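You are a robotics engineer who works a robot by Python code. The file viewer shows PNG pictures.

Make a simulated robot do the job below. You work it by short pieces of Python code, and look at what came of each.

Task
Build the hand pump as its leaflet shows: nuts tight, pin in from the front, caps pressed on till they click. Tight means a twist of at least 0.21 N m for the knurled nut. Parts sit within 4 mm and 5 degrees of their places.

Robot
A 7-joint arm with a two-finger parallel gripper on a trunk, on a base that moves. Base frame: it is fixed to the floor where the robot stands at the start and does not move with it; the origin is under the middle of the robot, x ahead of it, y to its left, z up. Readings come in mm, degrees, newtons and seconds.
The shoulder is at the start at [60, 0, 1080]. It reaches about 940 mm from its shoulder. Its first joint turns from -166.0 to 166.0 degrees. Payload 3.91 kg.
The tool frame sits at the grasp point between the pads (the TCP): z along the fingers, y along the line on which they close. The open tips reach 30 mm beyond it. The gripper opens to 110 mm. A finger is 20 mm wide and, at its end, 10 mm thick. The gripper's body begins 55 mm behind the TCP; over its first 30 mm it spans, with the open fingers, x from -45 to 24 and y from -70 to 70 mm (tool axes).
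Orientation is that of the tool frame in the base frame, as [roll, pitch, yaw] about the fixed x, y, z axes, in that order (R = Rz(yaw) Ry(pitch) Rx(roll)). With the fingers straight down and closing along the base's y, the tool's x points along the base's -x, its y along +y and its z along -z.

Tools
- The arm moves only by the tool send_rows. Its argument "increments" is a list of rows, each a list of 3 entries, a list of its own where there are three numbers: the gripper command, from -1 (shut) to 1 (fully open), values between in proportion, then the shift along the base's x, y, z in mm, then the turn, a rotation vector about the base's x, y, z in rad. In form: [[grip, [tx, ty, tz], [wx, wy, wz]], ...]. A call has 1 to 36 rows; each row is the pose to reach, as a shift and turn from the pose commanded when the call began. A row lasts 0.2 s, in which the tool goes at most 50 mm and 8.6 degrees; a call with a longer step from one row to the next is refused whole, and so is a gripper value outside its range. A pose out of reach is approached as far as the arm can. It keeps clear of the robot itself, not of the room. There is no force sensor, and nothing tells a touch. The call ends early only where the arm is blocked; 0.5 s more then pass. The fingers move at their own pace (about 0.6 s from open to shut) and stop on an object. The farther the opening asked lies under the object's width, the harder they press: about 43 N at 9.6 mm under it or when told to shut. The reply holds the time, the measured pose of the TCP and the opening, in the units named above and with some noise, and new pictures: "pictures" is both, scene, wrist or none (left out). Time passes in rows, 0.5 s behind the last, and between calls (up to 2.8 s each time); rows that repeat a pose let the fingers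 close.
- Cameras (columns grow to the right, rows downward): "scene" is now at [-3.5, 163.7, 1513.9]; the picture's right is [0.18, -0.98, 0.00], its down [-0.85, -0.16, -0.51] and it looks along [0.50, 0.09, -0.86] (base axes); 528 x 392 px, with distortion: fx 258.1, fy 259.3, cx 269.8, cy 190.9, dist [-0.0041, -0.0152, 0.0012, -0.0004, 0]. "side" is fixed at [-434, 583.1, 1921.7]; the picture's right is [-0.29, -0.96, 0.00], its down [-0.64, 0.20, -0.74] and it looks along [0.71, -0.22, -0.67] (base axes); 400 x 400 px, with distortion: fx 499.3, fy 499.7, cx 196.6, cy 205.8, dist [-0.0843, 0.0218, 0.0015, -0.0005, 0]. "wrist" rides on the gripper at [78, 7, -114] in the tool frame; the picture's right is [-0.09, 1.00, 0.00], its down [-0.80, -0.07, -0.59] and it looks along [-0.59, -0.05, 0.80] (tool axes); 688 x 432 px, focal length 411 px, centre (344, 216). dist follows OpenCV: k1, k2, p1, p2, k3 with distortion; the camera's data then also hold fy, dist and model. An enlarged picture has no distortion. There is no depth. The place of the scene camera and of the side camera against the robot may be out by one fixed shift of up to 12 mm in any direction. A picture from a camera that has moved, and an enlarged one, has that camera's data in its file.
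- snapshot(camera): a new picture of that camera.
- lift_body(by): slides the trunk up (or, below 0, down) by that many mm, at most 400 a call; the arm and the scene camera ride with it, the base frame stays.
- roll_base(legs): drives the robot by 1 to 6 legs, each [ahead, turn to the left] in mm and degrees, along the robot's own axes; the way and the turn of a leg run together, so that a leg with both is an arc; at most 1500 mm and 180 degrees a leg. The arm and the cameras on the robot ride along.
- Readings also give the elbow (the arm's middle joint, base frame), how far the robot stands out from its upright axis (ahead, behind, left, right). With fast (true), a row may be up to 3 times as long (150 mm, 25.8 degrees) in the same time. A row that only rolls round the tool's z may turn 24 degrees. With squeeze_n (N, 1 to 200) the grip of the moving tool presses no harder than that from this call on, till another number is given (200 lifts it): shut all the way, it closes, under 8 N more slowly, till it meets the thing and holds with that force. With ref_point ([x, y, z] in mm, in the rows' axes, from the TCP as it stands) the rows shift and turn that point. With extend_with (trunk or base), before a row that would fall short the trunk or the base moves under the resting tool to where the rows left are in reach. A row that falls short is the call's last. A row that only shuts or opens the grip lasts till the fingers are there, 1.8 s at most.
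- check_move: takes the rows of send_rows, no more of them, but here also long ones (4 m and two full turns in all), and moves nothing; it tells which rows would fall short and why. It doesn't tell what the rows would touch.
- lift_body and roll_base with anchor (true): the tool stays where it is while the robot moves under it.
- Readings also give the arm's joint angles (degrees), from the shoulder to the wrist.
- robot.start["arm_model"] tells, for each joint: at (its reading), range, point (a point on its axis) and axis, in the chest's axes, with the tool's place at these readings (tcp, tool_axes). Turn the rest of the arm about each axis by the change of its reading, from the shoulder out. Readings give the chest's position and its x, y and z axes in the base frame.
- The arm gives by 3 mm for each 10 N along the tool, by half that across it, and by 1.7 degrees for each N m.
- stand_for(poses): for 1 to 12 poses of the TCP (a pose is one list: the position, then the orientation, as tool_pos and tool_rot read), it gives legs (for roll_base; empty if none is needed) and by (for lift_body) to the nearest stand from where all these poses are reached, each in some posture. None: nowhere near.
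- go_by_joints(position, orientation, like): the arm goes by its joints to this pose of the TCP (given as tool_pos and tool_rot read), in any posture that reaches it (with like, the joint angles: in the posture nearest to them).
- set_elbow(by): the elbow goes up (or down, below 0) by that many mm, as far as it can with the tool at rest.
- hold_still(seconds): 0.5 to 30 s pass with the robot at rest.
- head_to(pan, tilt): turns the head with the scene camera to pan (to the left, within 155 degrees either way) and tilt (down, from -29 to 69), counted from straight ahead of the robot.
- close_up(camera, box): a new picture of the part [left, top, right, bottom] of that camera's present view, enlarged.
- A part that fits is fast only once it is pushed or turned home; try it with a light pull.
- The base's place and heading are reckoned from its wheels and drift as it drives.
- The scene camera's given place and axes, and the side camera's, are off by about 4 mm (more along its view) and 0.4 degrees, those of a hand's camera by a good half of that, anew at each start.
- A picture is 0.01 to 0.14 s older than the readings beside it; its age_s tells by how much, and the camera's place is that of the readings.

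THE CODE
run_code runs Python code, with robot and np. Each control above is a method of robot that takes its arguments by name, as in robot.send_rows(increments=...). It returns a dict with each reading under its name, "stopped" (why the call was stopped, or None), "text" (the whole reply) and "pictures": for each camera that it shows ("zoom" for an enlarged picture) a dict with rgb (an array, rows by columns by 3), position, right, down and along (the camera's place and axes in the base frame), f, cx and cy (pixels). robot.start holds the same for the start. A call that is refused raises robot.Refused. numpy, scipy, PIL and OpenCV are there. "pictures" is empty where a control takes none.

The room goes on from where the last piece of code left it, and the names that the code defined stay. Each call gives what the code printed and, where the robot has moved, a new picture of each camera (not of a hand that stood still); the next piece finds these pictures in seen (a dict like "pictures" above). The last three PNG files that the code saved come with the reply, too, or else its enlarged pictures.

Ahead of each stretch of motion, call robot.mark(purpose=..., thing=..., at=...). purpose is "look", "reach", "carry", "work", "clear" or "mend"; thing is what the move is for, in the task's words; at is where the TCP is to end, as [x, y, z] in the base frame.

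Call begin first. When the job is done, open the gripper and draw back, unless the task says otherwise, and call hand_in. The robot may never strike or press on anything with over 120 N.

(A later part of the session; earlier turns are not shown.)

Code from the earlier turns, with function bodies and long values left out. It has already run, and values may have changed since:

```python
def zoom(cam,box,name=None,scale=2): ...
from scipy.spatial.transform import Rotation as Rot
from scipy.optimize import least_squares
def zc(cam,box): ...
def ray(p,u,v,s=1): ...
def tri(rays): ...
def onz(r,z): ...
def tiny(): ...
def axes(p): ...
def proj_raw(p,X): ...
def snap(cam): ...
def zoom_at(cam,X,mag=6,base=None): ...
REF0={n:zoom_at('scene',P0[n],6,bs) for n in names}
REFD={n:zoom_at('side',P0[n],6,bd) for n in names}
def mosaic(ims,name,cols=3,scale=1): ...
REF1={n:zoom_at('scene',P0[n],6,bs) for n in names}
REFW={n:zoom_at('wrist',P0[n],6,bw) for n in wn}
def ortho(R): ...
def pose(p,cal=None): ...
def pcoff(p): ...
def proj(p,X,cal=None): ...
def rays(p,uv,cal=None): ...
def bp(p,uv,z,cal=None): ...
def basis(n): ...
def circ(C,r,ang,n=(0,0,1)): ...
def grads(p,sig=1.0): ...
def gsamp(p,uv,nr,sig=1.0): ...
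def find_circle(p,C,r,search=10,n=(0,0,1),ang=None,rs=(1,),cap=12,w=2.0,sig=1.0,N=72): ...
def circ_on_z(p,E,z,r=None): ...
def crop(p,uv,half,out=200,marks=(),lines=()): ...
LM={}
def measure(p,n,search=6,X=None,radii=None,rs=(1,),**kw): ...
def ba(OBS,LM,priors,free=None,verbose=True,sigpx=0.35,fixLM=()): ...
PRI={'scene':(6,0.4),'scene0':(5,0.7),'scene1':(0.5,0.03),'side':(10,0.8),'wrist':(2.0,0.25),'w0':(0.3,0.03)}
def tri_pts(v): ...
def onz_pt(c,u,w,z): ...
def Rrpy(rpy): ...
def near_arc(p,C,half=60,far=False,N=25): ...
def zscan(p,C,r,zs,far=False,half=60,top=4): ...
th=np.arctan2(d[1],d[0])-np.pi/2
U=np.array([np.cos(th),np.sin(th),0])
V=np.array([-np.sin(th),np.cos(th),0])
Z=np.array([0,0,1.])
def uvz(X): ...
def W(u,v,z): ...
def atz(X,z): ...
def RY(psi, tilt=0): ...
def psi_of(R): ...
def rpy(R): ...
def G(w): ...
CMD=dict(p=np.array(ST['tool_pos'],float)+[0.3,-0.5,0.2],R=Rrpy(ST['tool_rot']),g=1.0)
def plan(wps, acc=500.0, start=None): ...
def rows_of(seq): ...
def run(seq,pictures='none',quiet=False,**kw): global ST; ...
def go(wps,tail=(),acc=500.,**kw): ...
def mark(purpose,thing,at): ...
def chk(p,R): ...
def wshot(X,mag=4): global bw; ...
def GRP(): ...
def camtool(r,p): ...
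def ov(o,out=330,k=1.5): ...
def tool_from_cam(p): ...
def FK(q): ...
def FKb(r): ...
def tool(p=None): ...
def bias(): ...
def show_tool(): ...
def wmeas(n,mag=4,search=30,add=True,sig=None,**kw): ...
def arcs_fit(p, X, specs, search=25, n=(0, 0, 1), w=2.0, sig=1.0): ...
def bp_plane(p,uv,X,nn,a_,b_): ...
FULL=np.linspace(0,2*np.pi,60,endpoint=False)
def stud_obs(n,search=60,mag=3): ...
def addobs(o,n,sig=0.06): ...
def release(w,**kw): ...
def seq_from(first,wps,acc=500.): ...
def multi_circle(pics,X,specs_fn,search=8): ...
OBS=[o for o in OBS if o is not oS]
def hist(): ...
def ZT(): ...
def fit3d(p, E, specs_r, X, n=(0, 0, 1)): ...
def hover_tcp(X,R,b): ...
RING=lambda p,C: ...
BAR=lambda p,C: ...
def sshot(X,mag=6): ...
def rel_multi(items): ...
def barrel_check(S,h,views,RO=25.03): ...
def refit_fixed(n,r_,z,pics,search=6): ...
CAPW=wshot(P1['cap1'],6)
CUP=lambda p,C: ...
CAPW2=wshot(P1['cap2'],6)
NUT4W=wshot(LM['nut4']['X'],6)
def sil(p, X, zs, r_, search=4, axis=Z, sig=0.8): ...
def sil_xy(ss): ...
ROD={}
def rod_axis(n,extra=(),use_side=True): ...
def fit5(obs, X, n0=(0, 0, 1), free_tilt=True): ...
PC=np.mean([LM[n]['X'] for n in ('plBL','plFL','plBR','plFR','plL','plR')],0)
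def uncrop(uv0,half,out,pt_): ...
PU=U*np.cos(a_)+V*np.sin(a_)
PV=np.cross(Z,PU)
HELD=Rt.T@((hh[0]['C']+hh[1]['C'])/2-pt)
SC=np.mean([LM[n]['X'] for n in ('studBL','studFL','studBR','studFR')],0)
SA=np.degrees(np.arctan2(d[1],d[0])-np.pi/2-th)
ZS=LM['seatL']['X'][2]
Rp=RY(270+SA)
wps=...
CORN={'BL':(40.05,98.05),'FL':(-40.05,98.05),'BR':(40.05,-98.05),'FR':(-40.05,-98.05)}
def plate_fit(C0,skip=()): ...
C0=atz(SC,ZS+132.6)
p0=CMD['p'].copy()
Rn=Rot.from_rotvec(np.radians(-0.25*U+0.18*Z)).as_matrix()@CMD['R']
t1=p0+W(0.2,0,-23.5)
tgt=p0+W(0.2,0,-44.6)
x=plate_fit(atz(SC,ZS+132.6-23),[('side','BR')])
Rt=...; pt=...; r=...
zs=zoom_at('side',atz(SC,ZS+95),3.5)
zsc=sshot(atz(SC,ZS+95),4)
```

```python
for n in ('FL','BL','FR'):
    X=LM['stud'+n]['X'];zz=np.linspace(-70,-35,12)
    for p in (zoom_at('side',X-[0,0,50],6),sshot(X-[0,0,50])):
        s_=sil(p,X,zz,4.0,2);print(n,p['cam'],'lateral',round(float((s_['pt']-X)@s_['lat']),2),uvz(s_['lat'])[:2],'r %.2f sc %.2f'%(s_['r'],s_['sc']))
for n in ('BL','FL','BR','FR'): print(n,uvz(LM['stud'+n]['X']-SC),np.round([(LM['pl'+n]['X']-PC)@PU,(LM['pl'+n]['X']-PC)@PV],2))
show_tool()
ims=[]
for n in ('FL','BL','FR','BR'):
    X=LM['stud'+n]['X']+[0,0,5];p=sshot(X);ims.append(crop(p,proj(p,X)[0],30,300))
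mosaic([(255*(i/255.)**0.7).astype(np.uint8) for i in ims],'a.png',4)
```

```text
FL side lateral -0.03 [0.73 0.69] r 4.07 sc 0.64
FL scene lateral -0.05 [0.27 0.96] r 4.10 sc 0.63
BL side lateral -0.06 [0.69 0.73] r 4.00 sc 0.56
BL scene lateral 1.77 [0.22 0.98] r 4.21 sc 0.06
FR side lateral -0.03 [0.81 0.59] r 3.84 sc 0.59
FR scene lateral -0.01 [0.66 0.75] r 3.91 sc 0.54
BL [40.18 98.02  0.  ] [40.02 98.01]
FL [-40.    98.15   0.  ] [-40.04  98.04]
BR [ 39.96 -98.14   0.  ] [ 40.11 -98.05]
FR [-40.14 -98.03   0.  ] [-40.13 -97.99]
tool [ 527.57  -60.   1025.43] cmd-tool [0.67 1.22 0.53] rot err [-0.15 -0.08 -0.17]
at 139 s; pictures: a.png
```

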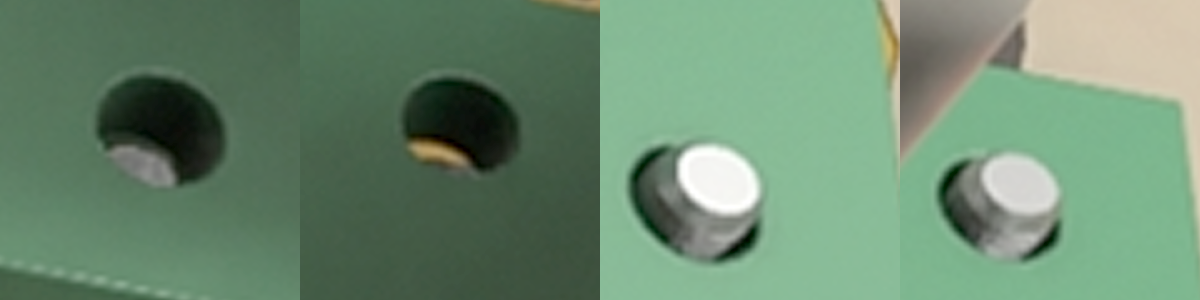

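```python
p0=CMD['p'].copy();tgt=p0+W(0.7,-0.5,1.2)
mark('mend','top plate',tgt)
r=go([dict(p=tgt,v=5)])
def plate_fit(C0,skip=(),guess=np.zeros(6)):
    ob=[];ims=[];M=np.c_[U,V,Z];Rq=Rot.from_rotvec(np.radians(guess[3:])).as_matrix()
    for cam in ('side','scene'):
        for n,(a,b_) in CORN.items():
            if (cam,n) in skip: continue
            X=C0+M@(guess[:3]+Rq@[a,b_,0]);p=zoom_at('side',X,6) if cam=='side' else sshot(X)
            o=arcs_fit(p,X,[(4.88,0,FULL)],8,n=M@Rq@[0,0,1],w=1.5,sig=0.8);ims.append(ov(o,150,2))
            ob.append((p,o['uv'],np.array([a,b_,0])))
    def f(x):
        R=Rot.from_rotvec(np.radians(x[3:])).as_matrix()
        return np.concatenate([proj(p,C0+M@(x[:3]+R@q))[0]-uv for p,uv,q in ob])
    s=least_squares(f,guess,loss='soft_l1',f_scale=0.3);print('shift',s.x[:3],'rot',s.x[3:],'rms px',np.sqrt((s.fun**2).mean()))
    R=Rot.from_rotvec(np.radians(s.x[3:])).as_matrix()
    for n,(a,b_) in CORN.items(): print('  ',n,'hole bottom - stud top',uvz(C0+M@(s.x[:3]+R@[a,b_,-9.6])-LM['stud'+n]['X']))
    mosaic(ims,'a.png',8);return s.x
C0=atz(SC,ZS+109.6)
x=plate_fit(C0,[('side','BR')],x)
```

```text
rows 2 t 139.1 uvz [ 527.66  -61.11 1025.2 ] err [-1.28 -1.83 -1.97] [-0.25 -0.2  -0.16] w 40.8 j [-94.3, -33.6, -81.9, 136.6, -41.5, 56.8, -49.9] chest 1080.0
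shift [-0.48  0.41  0.51] rot [ 3.53 -0.04 -0.08] rms px 0.14587449015239992
   BL hole bottom - stud top [-0.46  0.78  0.08]
   FL hole bottom - stud top [-0.38  0.77  0.03]
   BR hole bottom - stud top [ -0.53   1.21 -12.01]
   FR hole bottom - stud top [ -0.52   1.22 -12.06]
at 139 s; pictures: scene, wrist, side, a.png
```

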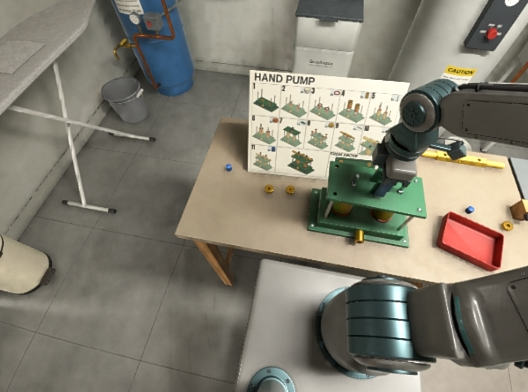

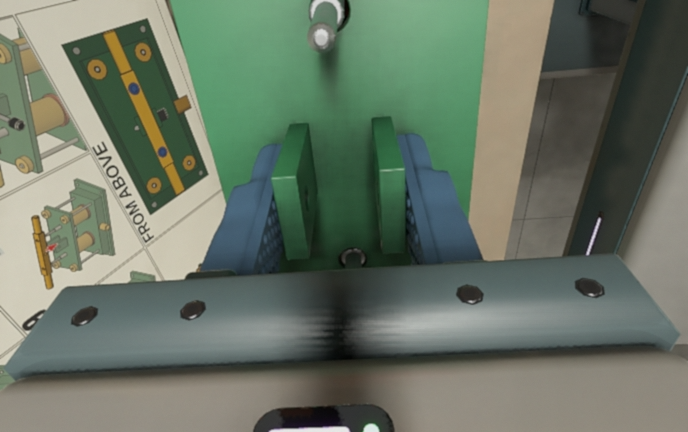

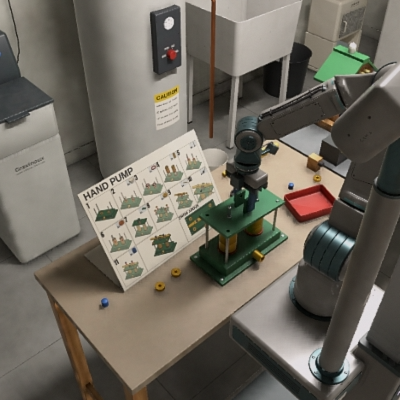

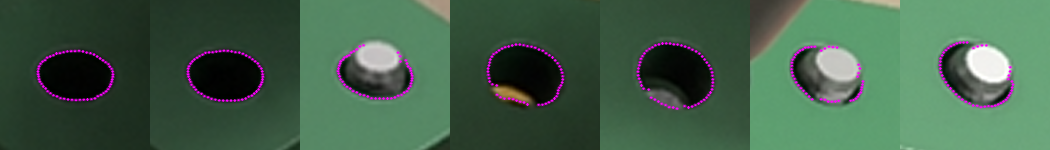

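```python
p0=CMD['p'].copy();tgt=p0+W(0.35,-0.7,0.8)
mark('mend','top plate',tgt)
r=go([dict(p=tgt,v=4)])
x=plate_fit(C0,[('side','BR')],x)
show_tool()
```

```text
rows 2 t 139.7 uvz [ 529.06  -61.41 1027.4 ] err [-0.23 -1.43 -0.57] [-0.05 -0.1  -0.16] w 40.8 j [-94.1, -33.7, -81.7, 136.3, -41.3, 57.0, -50.2] chest 1080.0
shift [0.77 0.41 2.37] rot [ 3.72  0.01 -0.05] rms px 0.11724260593960152
   BL hole bottom - stud top [0.73 0.82 2.23]
   FL hole bottom - stud top [0.82 0.76 2.25]
   BR hole bottom - stud top [  0.77   1.29 -10.5 ]
   FR hole bottom - stud top [  0.77   1.26 -10.48]
tool [ 528.96  -60.49 1026.77] cmd-tool [0.33 0.51 1.19] rot err [-0.12 -0.02 -0.17]
at 140 s; pictures: scene, wrist, side, a.png
```

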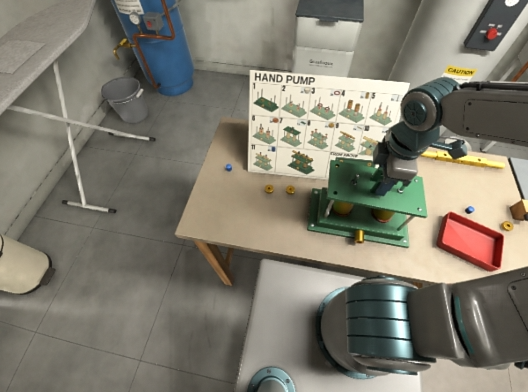

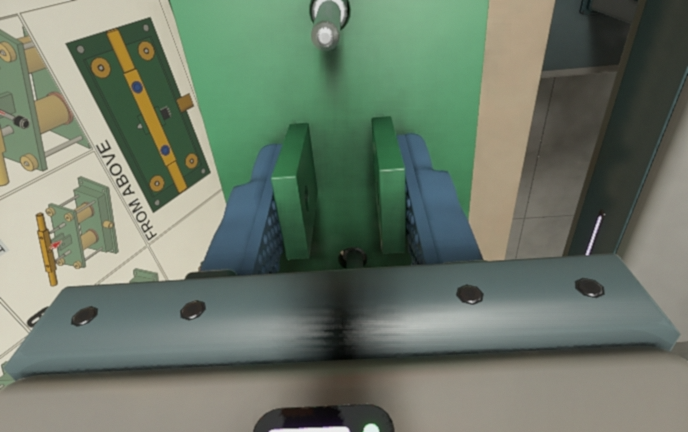

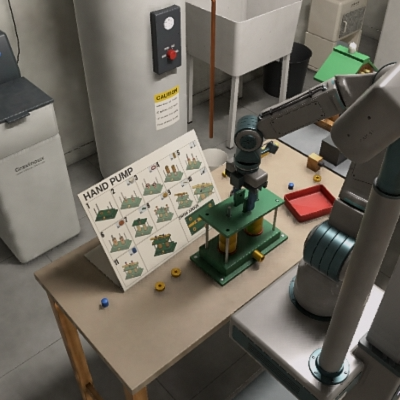

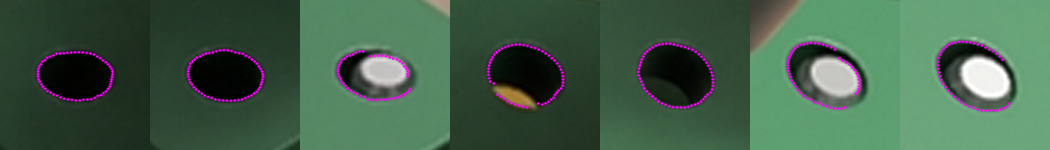

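```python
def rot_about(pivot,rv,shift=np.zeros(3)):
    Rq=Rot.from_rotvec(np.radians(rv)).as_matrix()
    return pivot+Rq@(CMD['p']-pivot)+shift,Rq@CMD['R']
piv=C0+W(0,-98,2.4-6.3-5)+W(0.7,1.2,0.3)
p1,R1=rot_about(piv,-1.5*U,W(-0.65,-0.5,0))
mark('mend','top plate',p1)
r=go([dict(p=p1,R=R1,v=4)])
g=x.copy();g[3]-=1.5;g[2]-=2.6;g[0]-=0.6
x=plate_fit(C0,[('side','BR')],g)
show_tool()
```

```text
rows 4 t 141.0 uvz [ 527.7   -59.05 1025.7 ] err [-0.94  0.13  0.27] [ 0.05 -0.2  -0.06] w 40.8 j [-95.0, -32.5, -82.2, 136.5, -41.8, 56.7, -49.4] chest 1080.0
shift [0.86 0.63 0.38] rot [ 2.41 -0.2  -0.05] rms px 0.13225416216372002
   BL hole bottom - stud top [ 0.83  0.95 -1.86]
   FL hole bottom - stud top [ 0.92  0.89 -2.13]
   BR hole bottom - stud top [  0.9    1.17 -10.12]
   FR hole bottom - stud top [  0.9    1.14 -10.39]
tool [ 528.02  -60.29 1025.94] cmd-tool [ 0.62  1.12 -0.51] rot err [ 0.06 -0.15 -0.2 ]
at 141 s; pictures: scene, wrist, side, a.png
```

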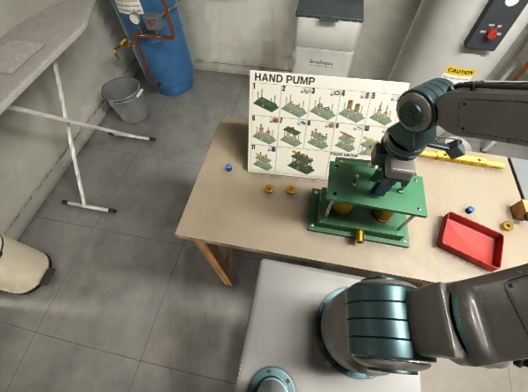

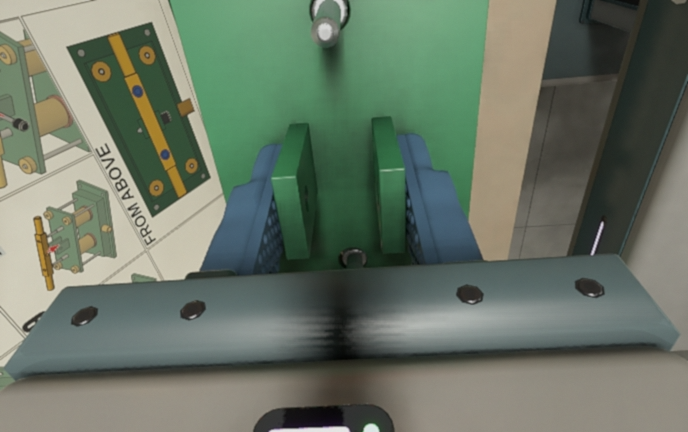

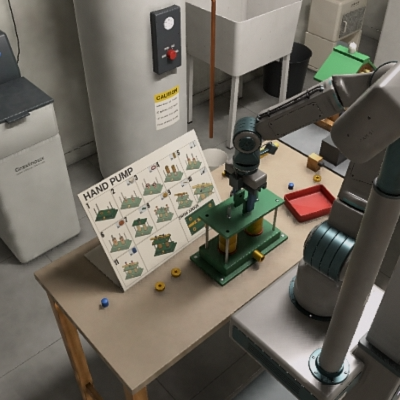

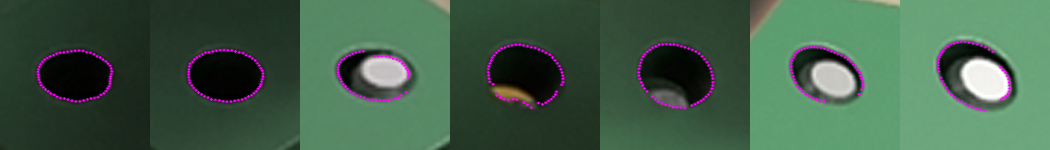

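```python
piv=C0+W(0.8,-98+1,0.4-4.1-5)
p1,R1=rot_about(piv,-2.35*U+0.1*V,W(-0.45,-0.5,0))
mark('carry','top plate',p1-[0,0,17])
r=go([dict(p=p1,R=R1,v=8,r=1),dict(p=p1-[0,0,5],v=12)])
g=np.array([0.4,0.1,0.38-4.05-5,0,0,0])
x=plate_fit(C0,[('side','BR')],g)
show_tool()
```

```text
rows 5 t 142.3 uvz [ 528.89  -58.59 1015.6 ] err [ 0.62 -0.83 -0.8 ] [-0.1  -0.11 -0.06] w 40.8 j [-98.5, -30.3, -85.6, 137.3, -43.3, 55.3, -47.4] chest 1080.0
shift [ 0.7   0.35 -8.25] rot [0.58 0.01 0.04] rms px 1.406521833319144
   BL hole bottom - stud top [  0.5    0.5  -13.79]
   FL hole bottom - stud top [  0.58   0.32 -13.77]
   BR hole bottom - stud top [  0.84   0.57 -15.76]
   FR hole bottom - stud top [  0.85   0.41 -15.75]
tool [ 528.45  -58.59 1017.01] cmd-tool [-0.18  0.83 -0.61] rot err [-0.15 -0.1  -0.09]
at 142 s; pictures: scene, wrist, side, a.png
```

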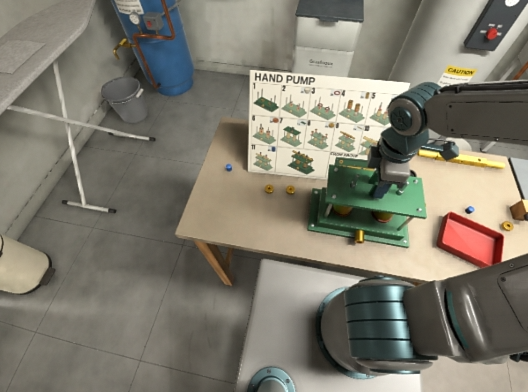

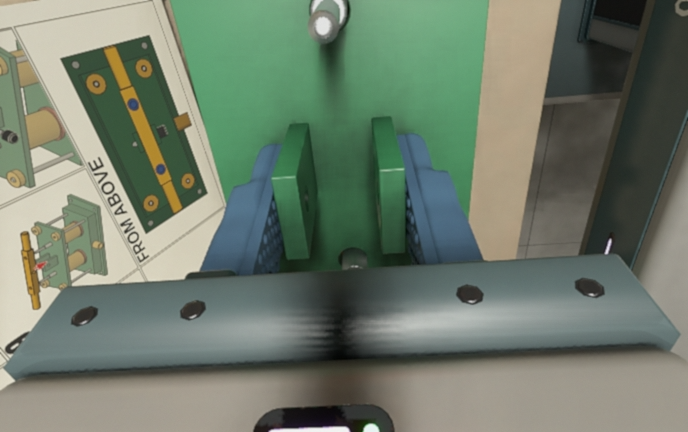

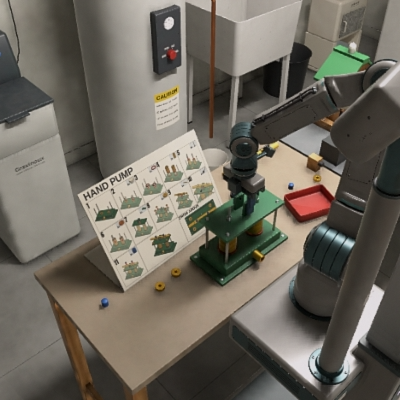

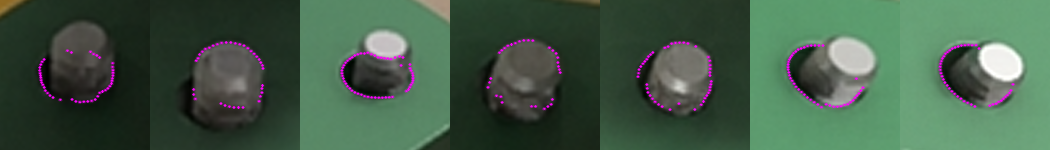

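```python
p1=CMD['p']+W(-0.3,-0.2,-13.0)
mark('carry','top plate',p1)
r=go([dict(p=p1,v=18)])
show_tool()
def line_fit(p,A,B,search=3.,N=20,sig=0.8):
    # image edge near the projected 3D segment A-B: returns edge pixels
    P=np.linspace(A,B,N);uv=proj(p,P);t=uv[-1]-uv[0];nr=np.array([t[1],-t[0]])/np.linalg.norm(t)
    ts=np.arange(-search,search+.01,0.1);g=gsamp(p,uv[:,None]+nr*ts[None,:,None],nr,sig)
    gs=(g/(g+20)).mean(0);i=gs.argmax();m=np.abs(ts-ts[i])<=1.5
    g=g*m;w=np.clip(g-0.85*g.max(1)[:,None],0,None);tt=(w*ts).sum(1)/(w.sum(1)+1e-9)
    return uv+nr*tt[:,None]
zs=zoom_at('side',atz(SC,ZS+80),3.5);zsc=sshot(atz(SC,ZS+80),4)
mosaic([zs,zsc],'b.png',2,1.5)
```

```text
rows 4 t 143.4 uvz [ 527.28  -58.53 1004.3 ] err [-0.7  -0.57  0.9 ] [-0.   -0.11 -0.26] w 40.8 j [-100.6, -30.4, -88.5, 138.2, -44.7, 53.4, -46.4] chest 1080.1
tool [ 527.34  -58.43 1004.11] cmd-tool [ 0.63  0.47 -0.71] rot err [ 0.01 -0.1  -0.03]
at 143 s; pictures: scene, wrist, side, b.png
```

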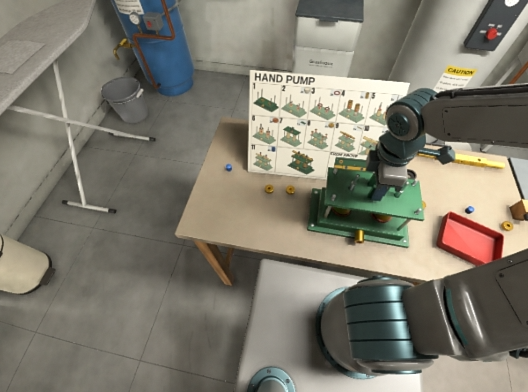

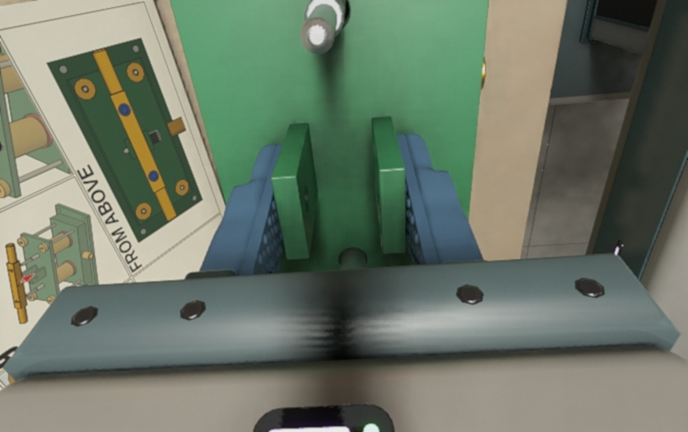

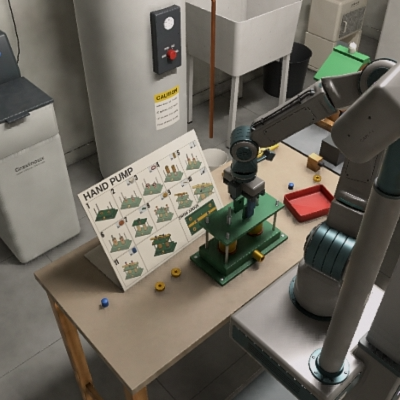

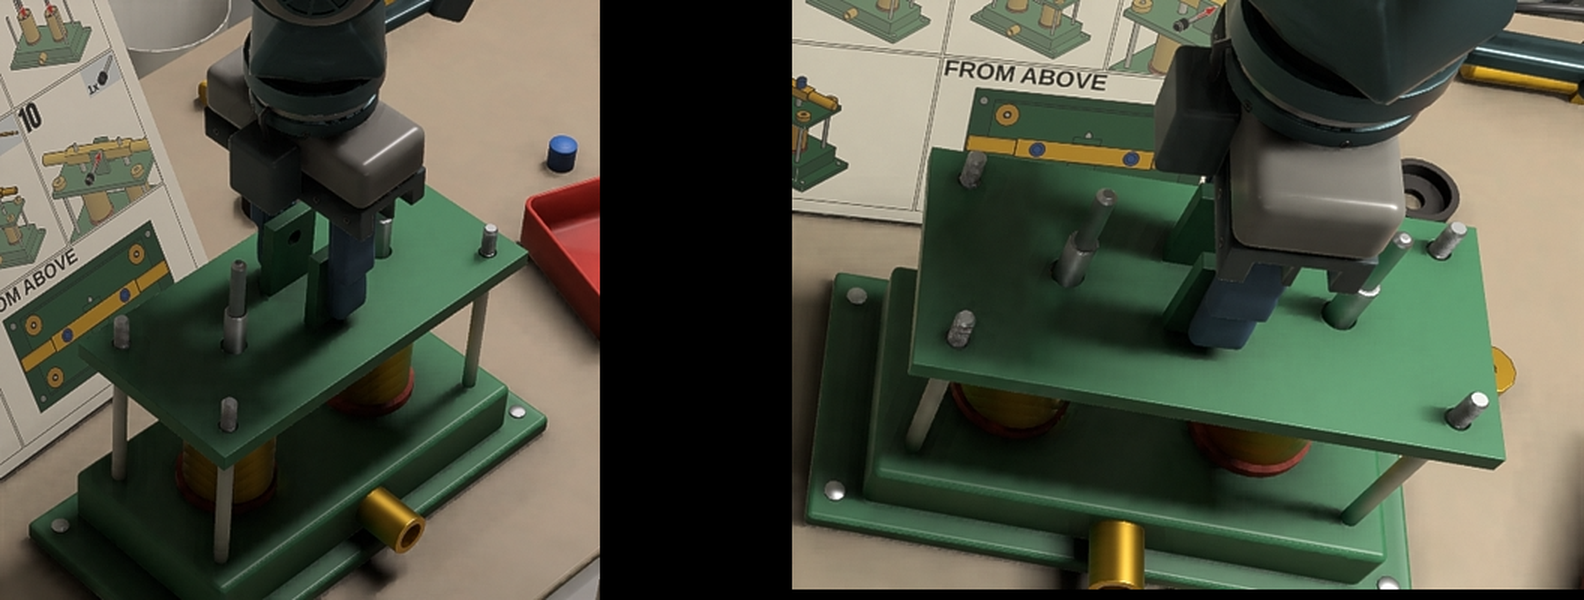

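```python
def poly_fit(p,X,N=12):
    best=[]
    for r_ in np.arange(12.5,16,0.1):
        for a0 in np.arange(0,30,1.0):
            an=np.radians(a0+30*np.arange(N))+th;nr3=np.c_[np.cos(an),np.sin(an),0*an];tg=np.c_[-np.sin(an),np.cos(an),0*an]
            P=X+nr3[:,None]*r_+tg[:,None]*(np.linspace(-.9,.9,7)*r_*np.tan(np.pi/N))[None,:,None]
            uv=proj(p,P.reshape(-1,3)).reshape(N,7,2);t=uv[:,-1]-uv[:,0];nr=np.c_[t[:,1],-t[:,0]];nr/=np.linalg.norm(nr,axis=1)[:,None]
            g=gsamp(p,uv,nr[:,None],0.8);best.append(((g/(g+25)).mean(),r_,a0))
    return max(best)
for n in ('nut1','nut2','nut3','nut4'):
    out=[]
    for D in (REF0,REF1,REFD,REFW):
        if n in D and not (n=='nut3' and D is REF0) and not (n=='nut4' and D is REF1): out.append(np.round(poly_fit(D[n],LM[n]['X']),2).tolist())
    print(n,uvz(LM[n]['X']),out)
print('nut height',LM['nut1']['X'][2]-ZT())
ws=[o for o in OBS if o['n'][:3]=='nut' and o['p']['cam']=='wrist']
ims=[crop(o['p'],proj(o['p'],LM[o['n']]['X']-[0,0,6])[0],24*o['p']['f']/np.linalg.norm(LM[o['n']]['X']-o['p']['position']),300) for o in ws]
ims+=[crop(NUT4W,(344,216),216,300),crop(CAPW,(344,216),216,300),crop(CAPW2,(344,216),216,300)]
mosaic([(255*(i/255.)**0.7).astype(np.uint8) for i in ims],'a.png',5)
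```

```text
nut1 [569.42 211.79 832.68] [[0.56, 13.7, 19.0], [0.57, 13.7, 20.0], [0.55, 13.5, 22.0]]
nut2 [578.39 146.76 832.68] [[0.57, 13.6, 16.0], [0.56, 13.7, 16.0], [0.56, 13.5, 16.0]]
nut3 [ 598.92 -244.41  832.68] [[0.59, 13.7, 16.0], [0.57, 13.6, 14.0], [0.5, 13.4, 13.0]]
nut4 [ 574.75 -488.84  832.68] [[0.57, 13.7, 14.0], [0.55, 13.8, 10.0], [0.59, 13.4, 12.0]]
nut height 13.707934877258936
at 143 s; pictures: a.png
```

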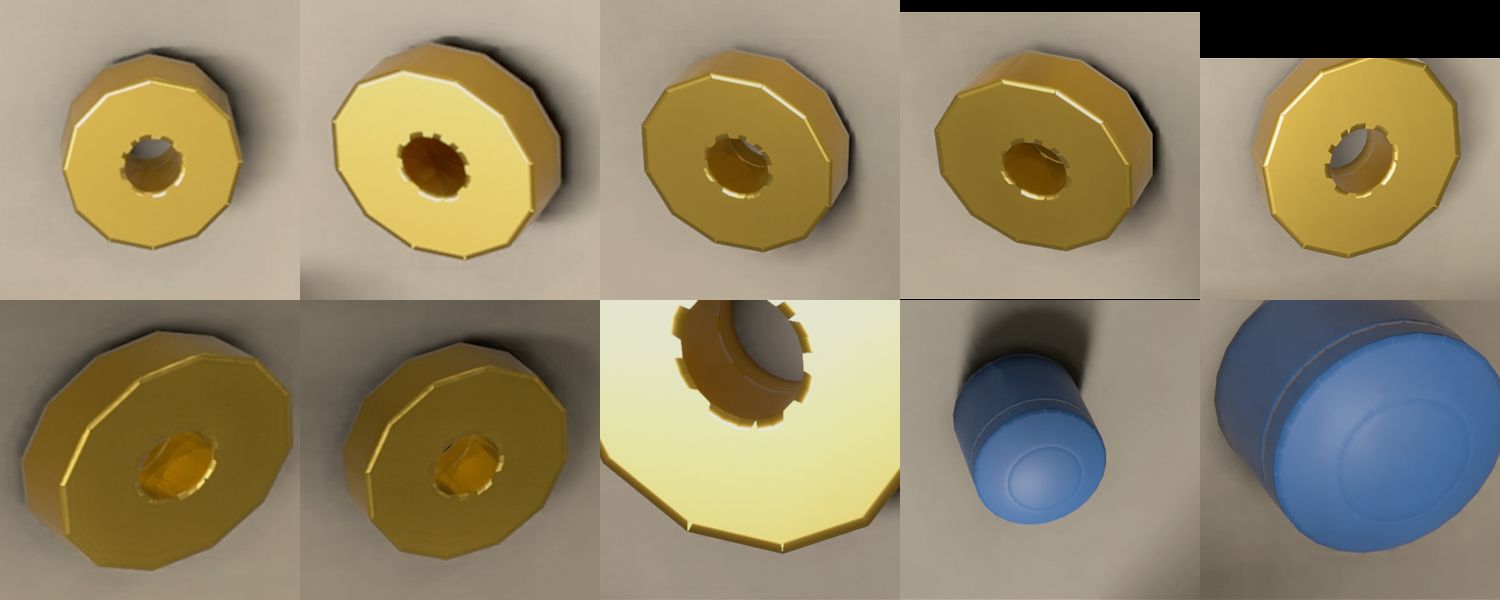

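```python
NA={'nut1':20,'nut2':16,'nut3':14,'nut4':12}
def nut_tgt(n,bias): return atz(LM[n]['X'],ZT()+3.8+30)+bias
X=LM['nut2']['X'];Rg=RY(196);tgt=nut_tgt('nut2',W(0.2,0.8,0.0))
wps=[dict(p=atz(CMD['p'],1085),r=22),dict(p=atz(tgt,1075),R=RY(205),g=G(46),r=45),dict(p=tgt+[0,0,110],R=Rg,r=5),dict(p=tgt+[0,0,25],r=5),dict(p=tgt,v=70)]
t=robot.check_move(increments=rows_of(plan(wps)))['text'];print(t)
mark('clear','top plate',atz(CMD['p'],1080))
run(release(56),quiet=True)
mark('reach','knurled nut',tgt)
r=go(wps,tail=[-1],squeeze_n=20)
pt,Rt=show_tool();print(uvz(r['elbow']))
def poly_edges(p,X,a0,r_=13.9,n=Z,w=4.):
    an=np.radians(a0+30*np.arange(12))+th;nr3=np.c_[np.cos(an),np.sin(an),0*an];tg=np.c_[-np.sin(an),np.cos(an),0*an]
    P=X+nr3[:,None]*r_+tg[:,None]*(np.linspace(-.7,.7,5)*r_*np.tan(np.pi/12))[None,:,None]
    return proj(p,P.reshape(-1,3))
z=wshot(X,5)
oV=arcs_fit(z,X,[(4.37,0,FULL)],24);HELD=Rt.T@(oV['C']-pt);print(uvz(oV['C']-X),HELD,poly_fit(z,oV['C']))
zs=zoom_at('side',atz(SC,ZS+80),3.5);zsc=sshot(atz(SC,ZS+80),4)
mosaic([crop(z,oV['uv'],215,400,[(oV['E'],(255,0,255))]),zs,zsc],'a.png',3)
```

```text
every row is in reach
rows 19 t 149.4 uvz [578.2  147.49 851.9 ] err [-0.39 -0.07 -0.87] [ 0.07  0.12 -0.03] w 26.4 j [-157.2, -57.7, -117.5, 125.6, -74.4, 51.2, 73.2] chest 1081.5
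tool [578.87 145.97 852.09] cmd-tool [-0.28  1.59  0.68] rot err [ 0.05  0.14 -0.01]
[ 538.06 -130.35 1267.5 ]
[ 0.13 -0.95  0.  ] [ 0.34 -0.09 19.41] (np.float64(0.3675711624710655), np.float64(13.499999999999996), np.float64(14.0))
at 149 s; pictures: scene, wrist, side, a.png
```

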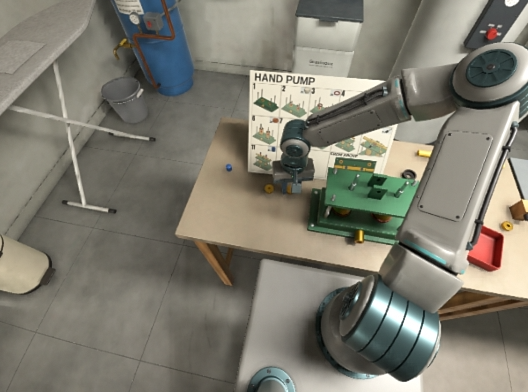

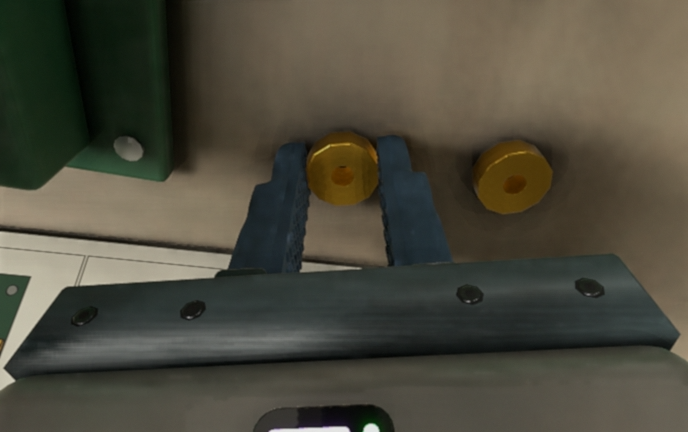

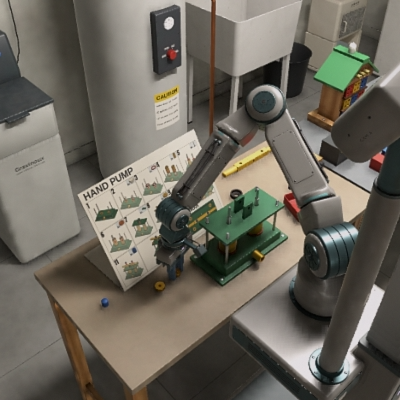

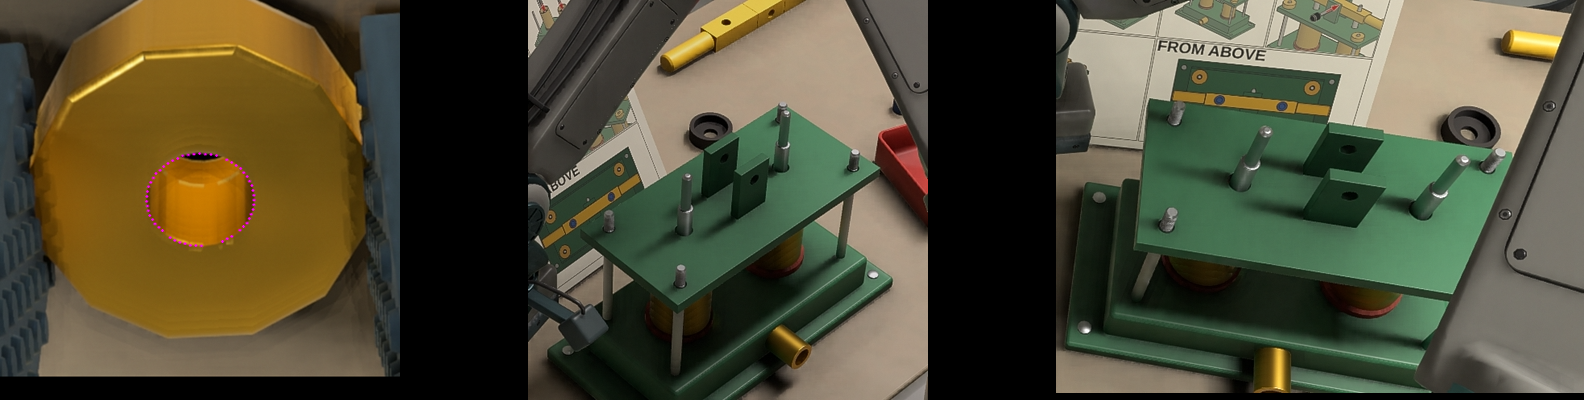

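```python
def edge_off(p,C,Uu,Vv,side,half,span,search=3.):
    # offset (mm) of a top edge of the plate from C, seen in picture p
    n,t={'F':(-Uu,Vv),'B':(Uu,Vv),'L':(Vv,Uu),'R':(-Vv,Uu)}[side]
    E=line_fit(p,C+n*half+t*span[0],C+n*half+t*span[1],search);return float(np.median((bp(p,E,C[2])-C)@n))
PC=np.mean([LM[n]['X'] for n in ('plBL','plFL','plBR','plFR','plL','plR')],0)
for D in (REF0,REF1,REFD):
    print([round(edge_off(D[k],PC,PU,PV,s_,h,sp,4),2) for k,s_,h,sp in (('plFL','F',55,(60,105)),('plBL','B',55,(60,105)),('plL','L',113,(-40,40)),('plR','R',113,(-40,40)))])
C=atz(SC,ZS+88.8);views=[zoom_at('side',C+[0,0,20],6),sshot(C+[0,0,20])]
for nm,du in (('front',-20.2),('back',12.8)):
    X=C+du*U+[0,0,34.2];rs=[]
    for p in views:
        o=arcs_fit(p,X,[(4.6,0,FULL)],5,n=-U,w=1.5,sig=0.8);c,d=rays(p,o['uv']);rs.append((c,d[0]))
    x,e=tri(rs);print(nm,'lug hole',uvz(x-atz(SC,ZS)),np.round(e,2));ROD[nm]=x
def rod_axis(n,extra=(),use_side=True,zt=(124,140),zk=(96,110)):
    S=LM['seat'+n]['X'];views=[sshot(S+[0,0,120])]+([zoom_at('side',S+[0,0,120],6)] if use_side else [])+list(extra);out=[]
    for nm,zs_,r_ in (('thin',np.linspace(*zt,12),3.95),('thick',np.linspace(*zk,12),6.03)):
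        ss=[sil(p,S,zs_,r_,3) for p in views];x,e=sil_xy(ss);ROD[n+nm]=x;out.append(x)
        print(n,nm,uvz(x-S),'r',np.round([s['r'] for s in ss],2),'sc',np.round([s['sc'] for s in ss],2),'e',np.round(e,2))
    return (out[0]+out[1])/2
for n in 'LR':
    A=rod_axis(n)
    for p in (sshot(A),zoom_at('side',A,6)): print('  shoulder',[(round(float(a-ZS),1),b) for a,b in zscan(p,A,6.0,np.arange(ZS+108,ZS+120,0.1),False,50,3)])
for n in ('FL','BL','FR','BR'):
    X=LM['stud'+n]['X'];x,e,os_=multi_circle([zoom_at('side',X,6),sshot(X)],X,lambda p:[(3.0,0,FULL)],2);print(n,uvz(x-X),np.round(e,2))
ims=[crop(p,proj(p,LM['stud'+n]['X']-[0,0,8])[0],22*p['f']/np.linalg.norm(SC-p['position']),300) for n in ('FL','FR') for p in (zoom_at('side',LM['stud'+n]['X'],6),sshot(LM['stud'+n]['X']))]
mosaic(ims,'a.png',4)
```

```text
[55.1, 55.08, 114.82, 114.9]
[54.92, 55.11, 114.86, 114.85]
[54.94, 54.95, 114.67, 114.91]
front lug hole [-19.93  -0.26 122.22] [0.21 0.21]
back lug hole [ 12.38   0.39 123.41] [0.09 0.09]
L thin [ -0.08  -0.23 132.  ] r [3.82 3.93] sc [0.36 0.36] e [-0.  0.]
L thick [ -0.21  -0.24 103.  ] r [5.91 6.01] sc [0.28 0.27] e [-0.  0.]
  shoulder [(113.6, 33.7), (115.7, 33.9), (116.2, 30.4)]
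  shoulder [(114.8, 22.7), (115.0, 24.6), (115.3, 23.4)]
R thin [  0.89  -0.53 132.  ] r [3.88 3.88] sc [0.48 0.48] e [-0. -0.]
R thick [  0.77  -0.56 103.  ] r [5.94 5.83] sc [0.43 0.4 ] e [0. 0.]
  shoulder [(113.4, 55.9), (114.7, 11.9), (116.0, 32.0)]
  shoulder [(113.1, 45.7), (115.0, 21.2), (115.3, 25.1)]
FL [-0.  0.  0.] [0. 0.]
BL [-0.5   0.43  0.57] [0.06 0.06]
FR [ 2.34 -3.69 -4.11] [0.36 0.36]
BR [-0.15  0.11  0.08] [0.07 0.07]
at 149 s; pictures: a.png
```

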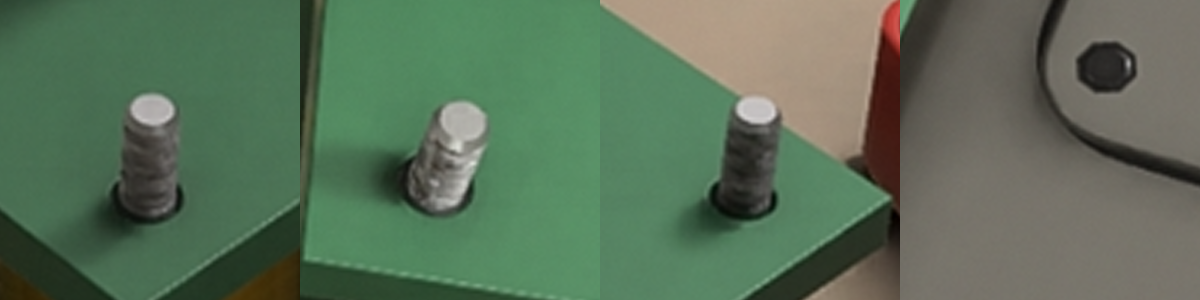

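```python
ZP=ZS+88.7
def nut_hover(stud,psi,bias,gap=3.0):
    R=RY(psi);return LM['stud'+stud]['X']+[0,0,gap+13.7]-R@HELD+bias,R
tgt,Rp=nut_hover('BL',320,W(0.4,1.2,-0.2))
wps=[dict(p=atz(CMD['p'],990),r=40),dict(p=tgt+W(5,50,75),R=RY(260),r=40),dict(p=tgt+[0,0,45],R=Rp,r=20),dict(p=tgt+[0,0,12],r=3),dict(p=tgt,v=25)]
t=robot.check_move(increments=rows_of(plan(wps)))['text'];print(t)
mark('carry','knurled nut',tgt-[0,0,20])
r=go(wps)
pt,Rt=show_tool();print(uvz(r['elbow']));print(r['text'])
```

```text
every row is in reach
rows 24 t 154.7 uvz [ 566.75   40.04 1018.4 ] err [-0.97  0.11  0.11] [ 0.14  0.01 -0.23] w 26.3 j [-125.3, -65.9, -77.3, 129.4, -63.5, 83.8, -63.7] chest 1080.7
tool [ 567.05   39.01 1018.11] cmd-tool [0.67 0.92 0.18] rot err [ 0.09  0.06 -0.11]
[ 448.71 -291.42 1244.  ]
t: 154.7
tool_pos: [501.3, 267.4, 1018.4]
tool_rot: [-179.9, 0.1, -16.2]
gripper_width: 26.3
joint angles: [-125.3, -65.9, -77.3, 129.4, -63.5, 83.8, -63.7]
elbow: [528.5, -83.4, 1244.0]
joints allow a turn about the tool's z of: [290.0, -110.0]
trunk travel left (down, up): [-525.0, 85.0]
robot x, y, heading: [160.1, 31.8, 24.1]
stands out: [486.0, 250.0, 258.0, 334.0]
chest position: [160.5, 34.7, 1080.7]
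chest axes: [[0.9128, 0.4083, -0.0001], [-0.4083, 0.9128, -0.0001], [0.0001, 0.0001, 1.0]]
head pan, tilt: [10.6, 59.3]
at 155 s; pictures: scene, wrist, side
```

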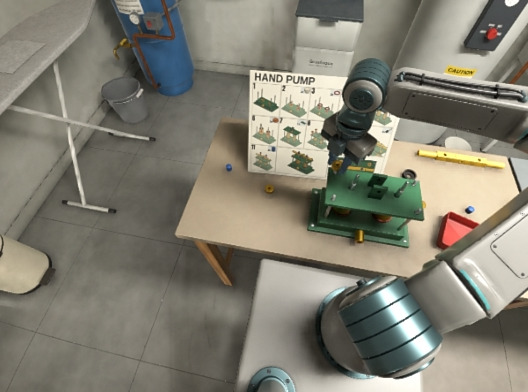

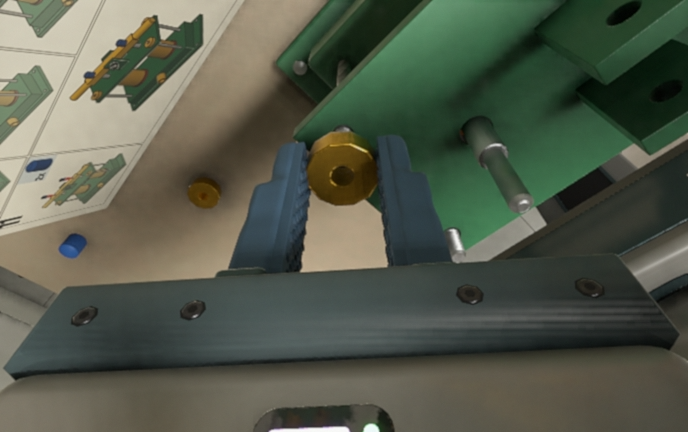

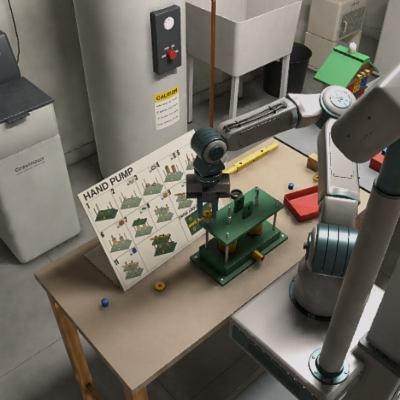

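```python
X=LM['studBL']['X'];N0=pt+Rt@HELD
z=wshot(N0+[0,0,-12],3);zs=zoom_at('side',N0,6);zsc=sshot(N0);zf=wshot(LM['studFL']['X'],6)
br=lambda i:(255*(i/255.)**0.7).astype(np.uint8)
def cr(p,X,h,out=400,marks=()): return br(crop(p,proj(p,X)[0],h*p['f']/np.linalg.norm(X-p['position']),out,marks))
mosaic([cr(z,N0-[0,0,12],30),cr(zs,N0-[0,0,12],35),cr(zsc,N0-[0,0,12],35),cr(zf,LM['studFL']['X'],12)],'a.png',4)
```

```text
at 155 s; pictures: a.png
```

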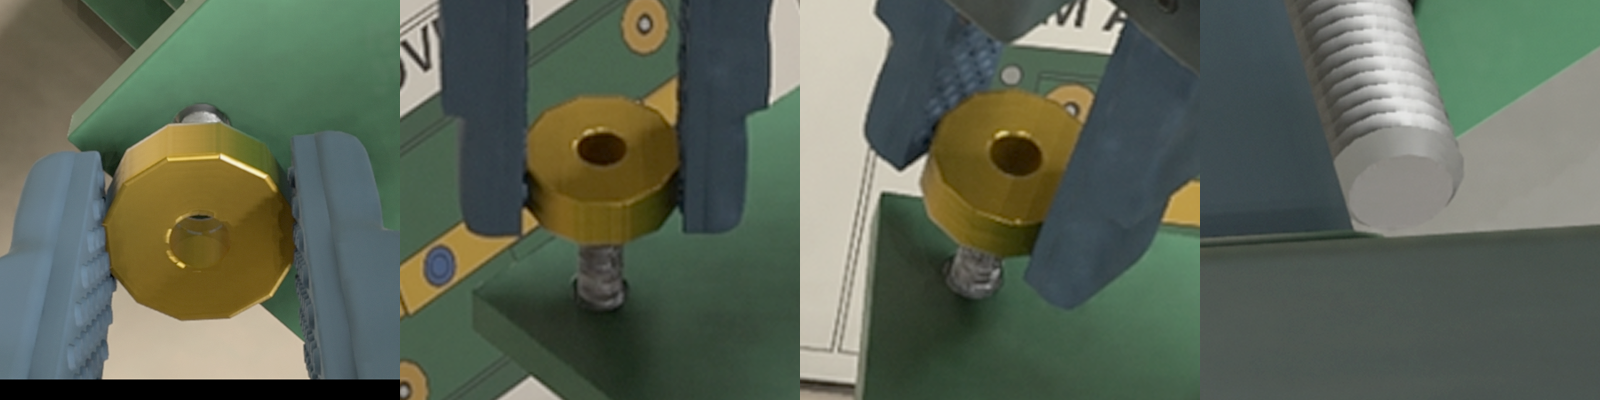

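```python
addobs(arcs_fit(zf,LM['studFL']['X'],[(3.0,0,FULL)],50),'studFL')
zz=wshot(LM['nut1']['X'],6);addobs(arcs_fit(zz,LM['nut1']['X'],[(4.35,0,FULL)],14),'nut1',0.2)
s=ba(OBS,LM,PRI,verbose=False);pt,Rt=show_tool();X=LM['studBL']['X'];ZS=LM['seatL']['X'][2]
def nut_tri(N0,X,wrist=True,show=True):
    ps=[zoom_at('side',N0,6),sshot(N0)]+([wshot(N0,6)] if wrist else []);os_=[];rs=[]
    for p in ps:
        o=arcs_fit(p,N0,[(4.33,0,FULL)],4 if p['cam']!='wrist' else 24,w=1.5 if p['cam']!='wrist' else 3,sig=0.8 if p['cam']!='wrist' else 1.5);os_.append(o);c,d=rays(p,o['uv']);rs.append((c,d[0]))
        print(' ',p['cam'],uvz(o['C']-X),'sc %.2f fr %.2f'%(o['score'],o['frac']))
    if show: mosaic([br(ov(o,300,3.8)) for o in os_],'a.png',3)
    x,e=tri(rs);print('nut top - stud top',uvz(x-X),np.round(e,2));return x,rs
xn,rs=nut_tri(pt+Rt@HELD,X);print('fixed only',uvz(tri(rs[:2])[0]-X),'in hand',Rt.T@(xn-pt))
```

```text
studFL d [ 0.11 -0.01] rms 0.04 score 0.31 frac 0.45
nut1 d [-0.43 -0.47] rms 0.10 score 0.53 frac 0.82
tool [ 567.32   38.87 1018.56] cmd-tool [ 0.4   1.06 -0.28] rot err [ 0.09  0.06 -0.11]
  side [-0.62  0.38 16.81] sc 0.80 fr 1.00
  scene [-0.16  0.47 16.81] sc 0.78 fr 1.00
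  wrist [-0.01  0.13 16.81] sc 0.40 fr 0.95
nut top - stud top [-0.18  0.28 16.55] [0.24 0.24 0.06]
fixed only [-0.68  0.56 17.17] in hand [ 0.11 -0.1  19.67]
at 155 s; pictures: a.png
```

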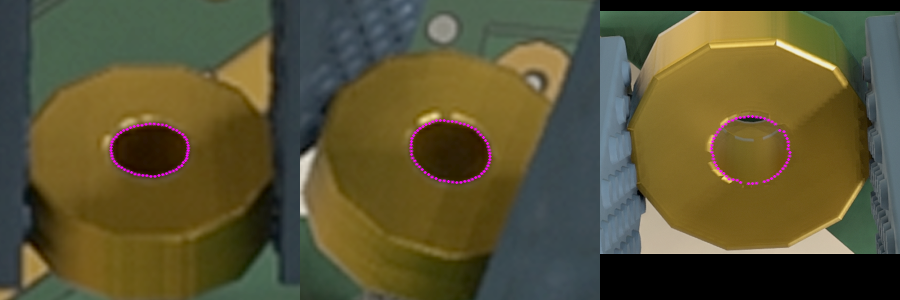

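```python
HELD=Rt.T@(xn-pt)
p1=CMD['p']+W(0.15,-0.2,-2.85-5)
mark('carry','knurled nut',p1)
r=go([dict(p=p1,v=10)])
pt,Rt=show_tool()
xn,rs=nut_tri(pt+Rt@HELD,X);print('fixed only',uvz(tri(rs[:2])[0]-X),'in hand',Rt.T@(xn-pt))
```

```text
rows 5 t 156.1 uvz [ 566.77   39.59 1010.7 ] err [-1.1  -0.13  0.26] [ 0.22 -0.05 -0.24] w 26.3 j [-125.4, -66.2, -78.4, 130.0, -64.6, 83.0, -63.4] chest 1080.7
tool [ 566.81   38.57 1009.7 ] cmd-tool [1.06 1.15 0.74] rot err [ 0.08 -0.06 -0.29]
  side [-0.23 -0.58  7.69] sc 0.78 fr 1.00
  scene [-0.09  0.04  7.69] sc 0.77 fr 1.00
  wrist [-0.57 -0.07  7.69] sc 0.39 fr 0.93
nut top - stud top [-0.46 -0.12  8.06] [0.18 0.24 0.1 ]
fixed only [-1.07  0.26  8.87] in hand [ 0.33 -0.14 19.29]
at 156 s; pictures: scene, wrist, side, a.png
```

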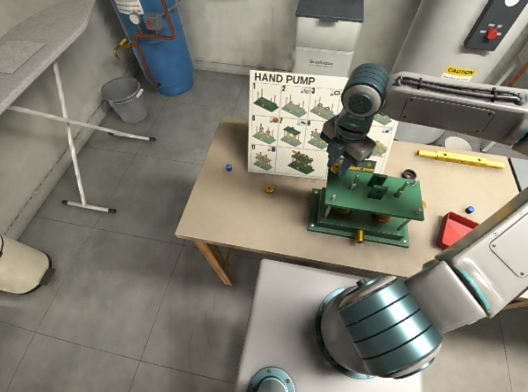

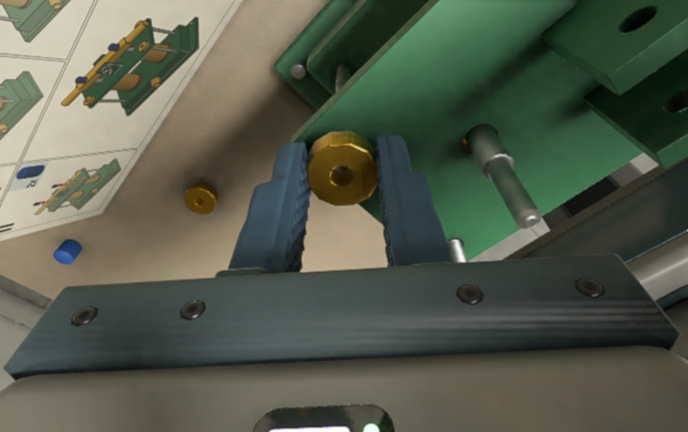

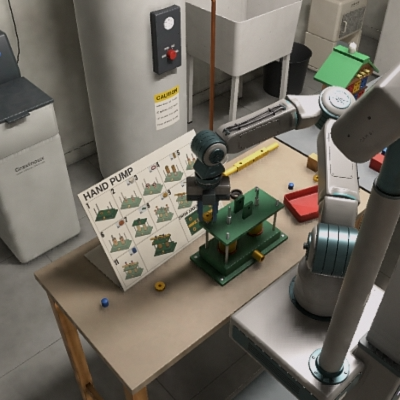

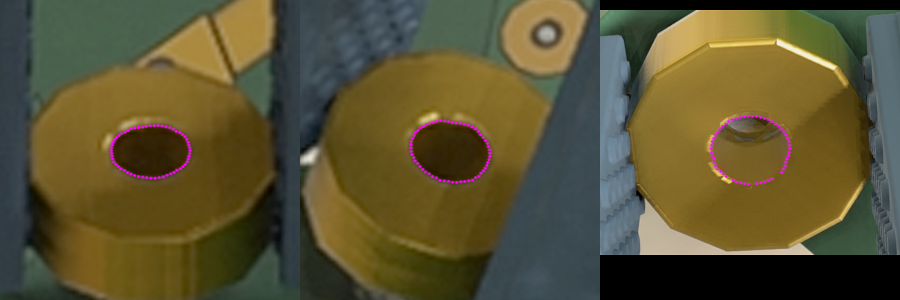

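```python
p1=CMD['p']+W(0.3,0.1,-7.5)
mark('carry','knurled nut',p1)
r=go([dict(p=p1,v=12)])
pt,Rt=show_tool()
xn,rs=nut_tri(pt+Rt@HELD,X);print('fixed only',uvz(tri(rs[:2])[0]-X),'in hand',Rt.T@(xn-pt))
```

```text
rows 4 t 157.2 uvz [ 567.22   39.39 1001.6 ] err [-0.95 -0.44 -1.34] [ 0.14  0.01 -0.23] w 26.3 j [-125.7, -66.6, -79.5, 130.4, -65.5, 82.3, -63.1] chest 1080.7
tool [ 567.32   38.44 1003.04] cmd-tool [ 0.85  1.38 -0.1 ] rot err [ 0.05  0.01 -0.14]
  side [-0.88  0.61  1.03] sc 0.71 fr 0.52
  scene [-0.8   0.12  1.03] sc 0.71 fr 0.67
  wrist [ 0.27 -0.48  1.03] sc 0.51 fr 0.90
nut top - stud top [-0.12 -0.06  0.08] [0.04 0.05 0.01]
fixed only [-0.18 -0.02  0.17] in hand [ 0.09 -0.19 20.61]
at 157 s; pictures: scene, wrist, side, a.png
```

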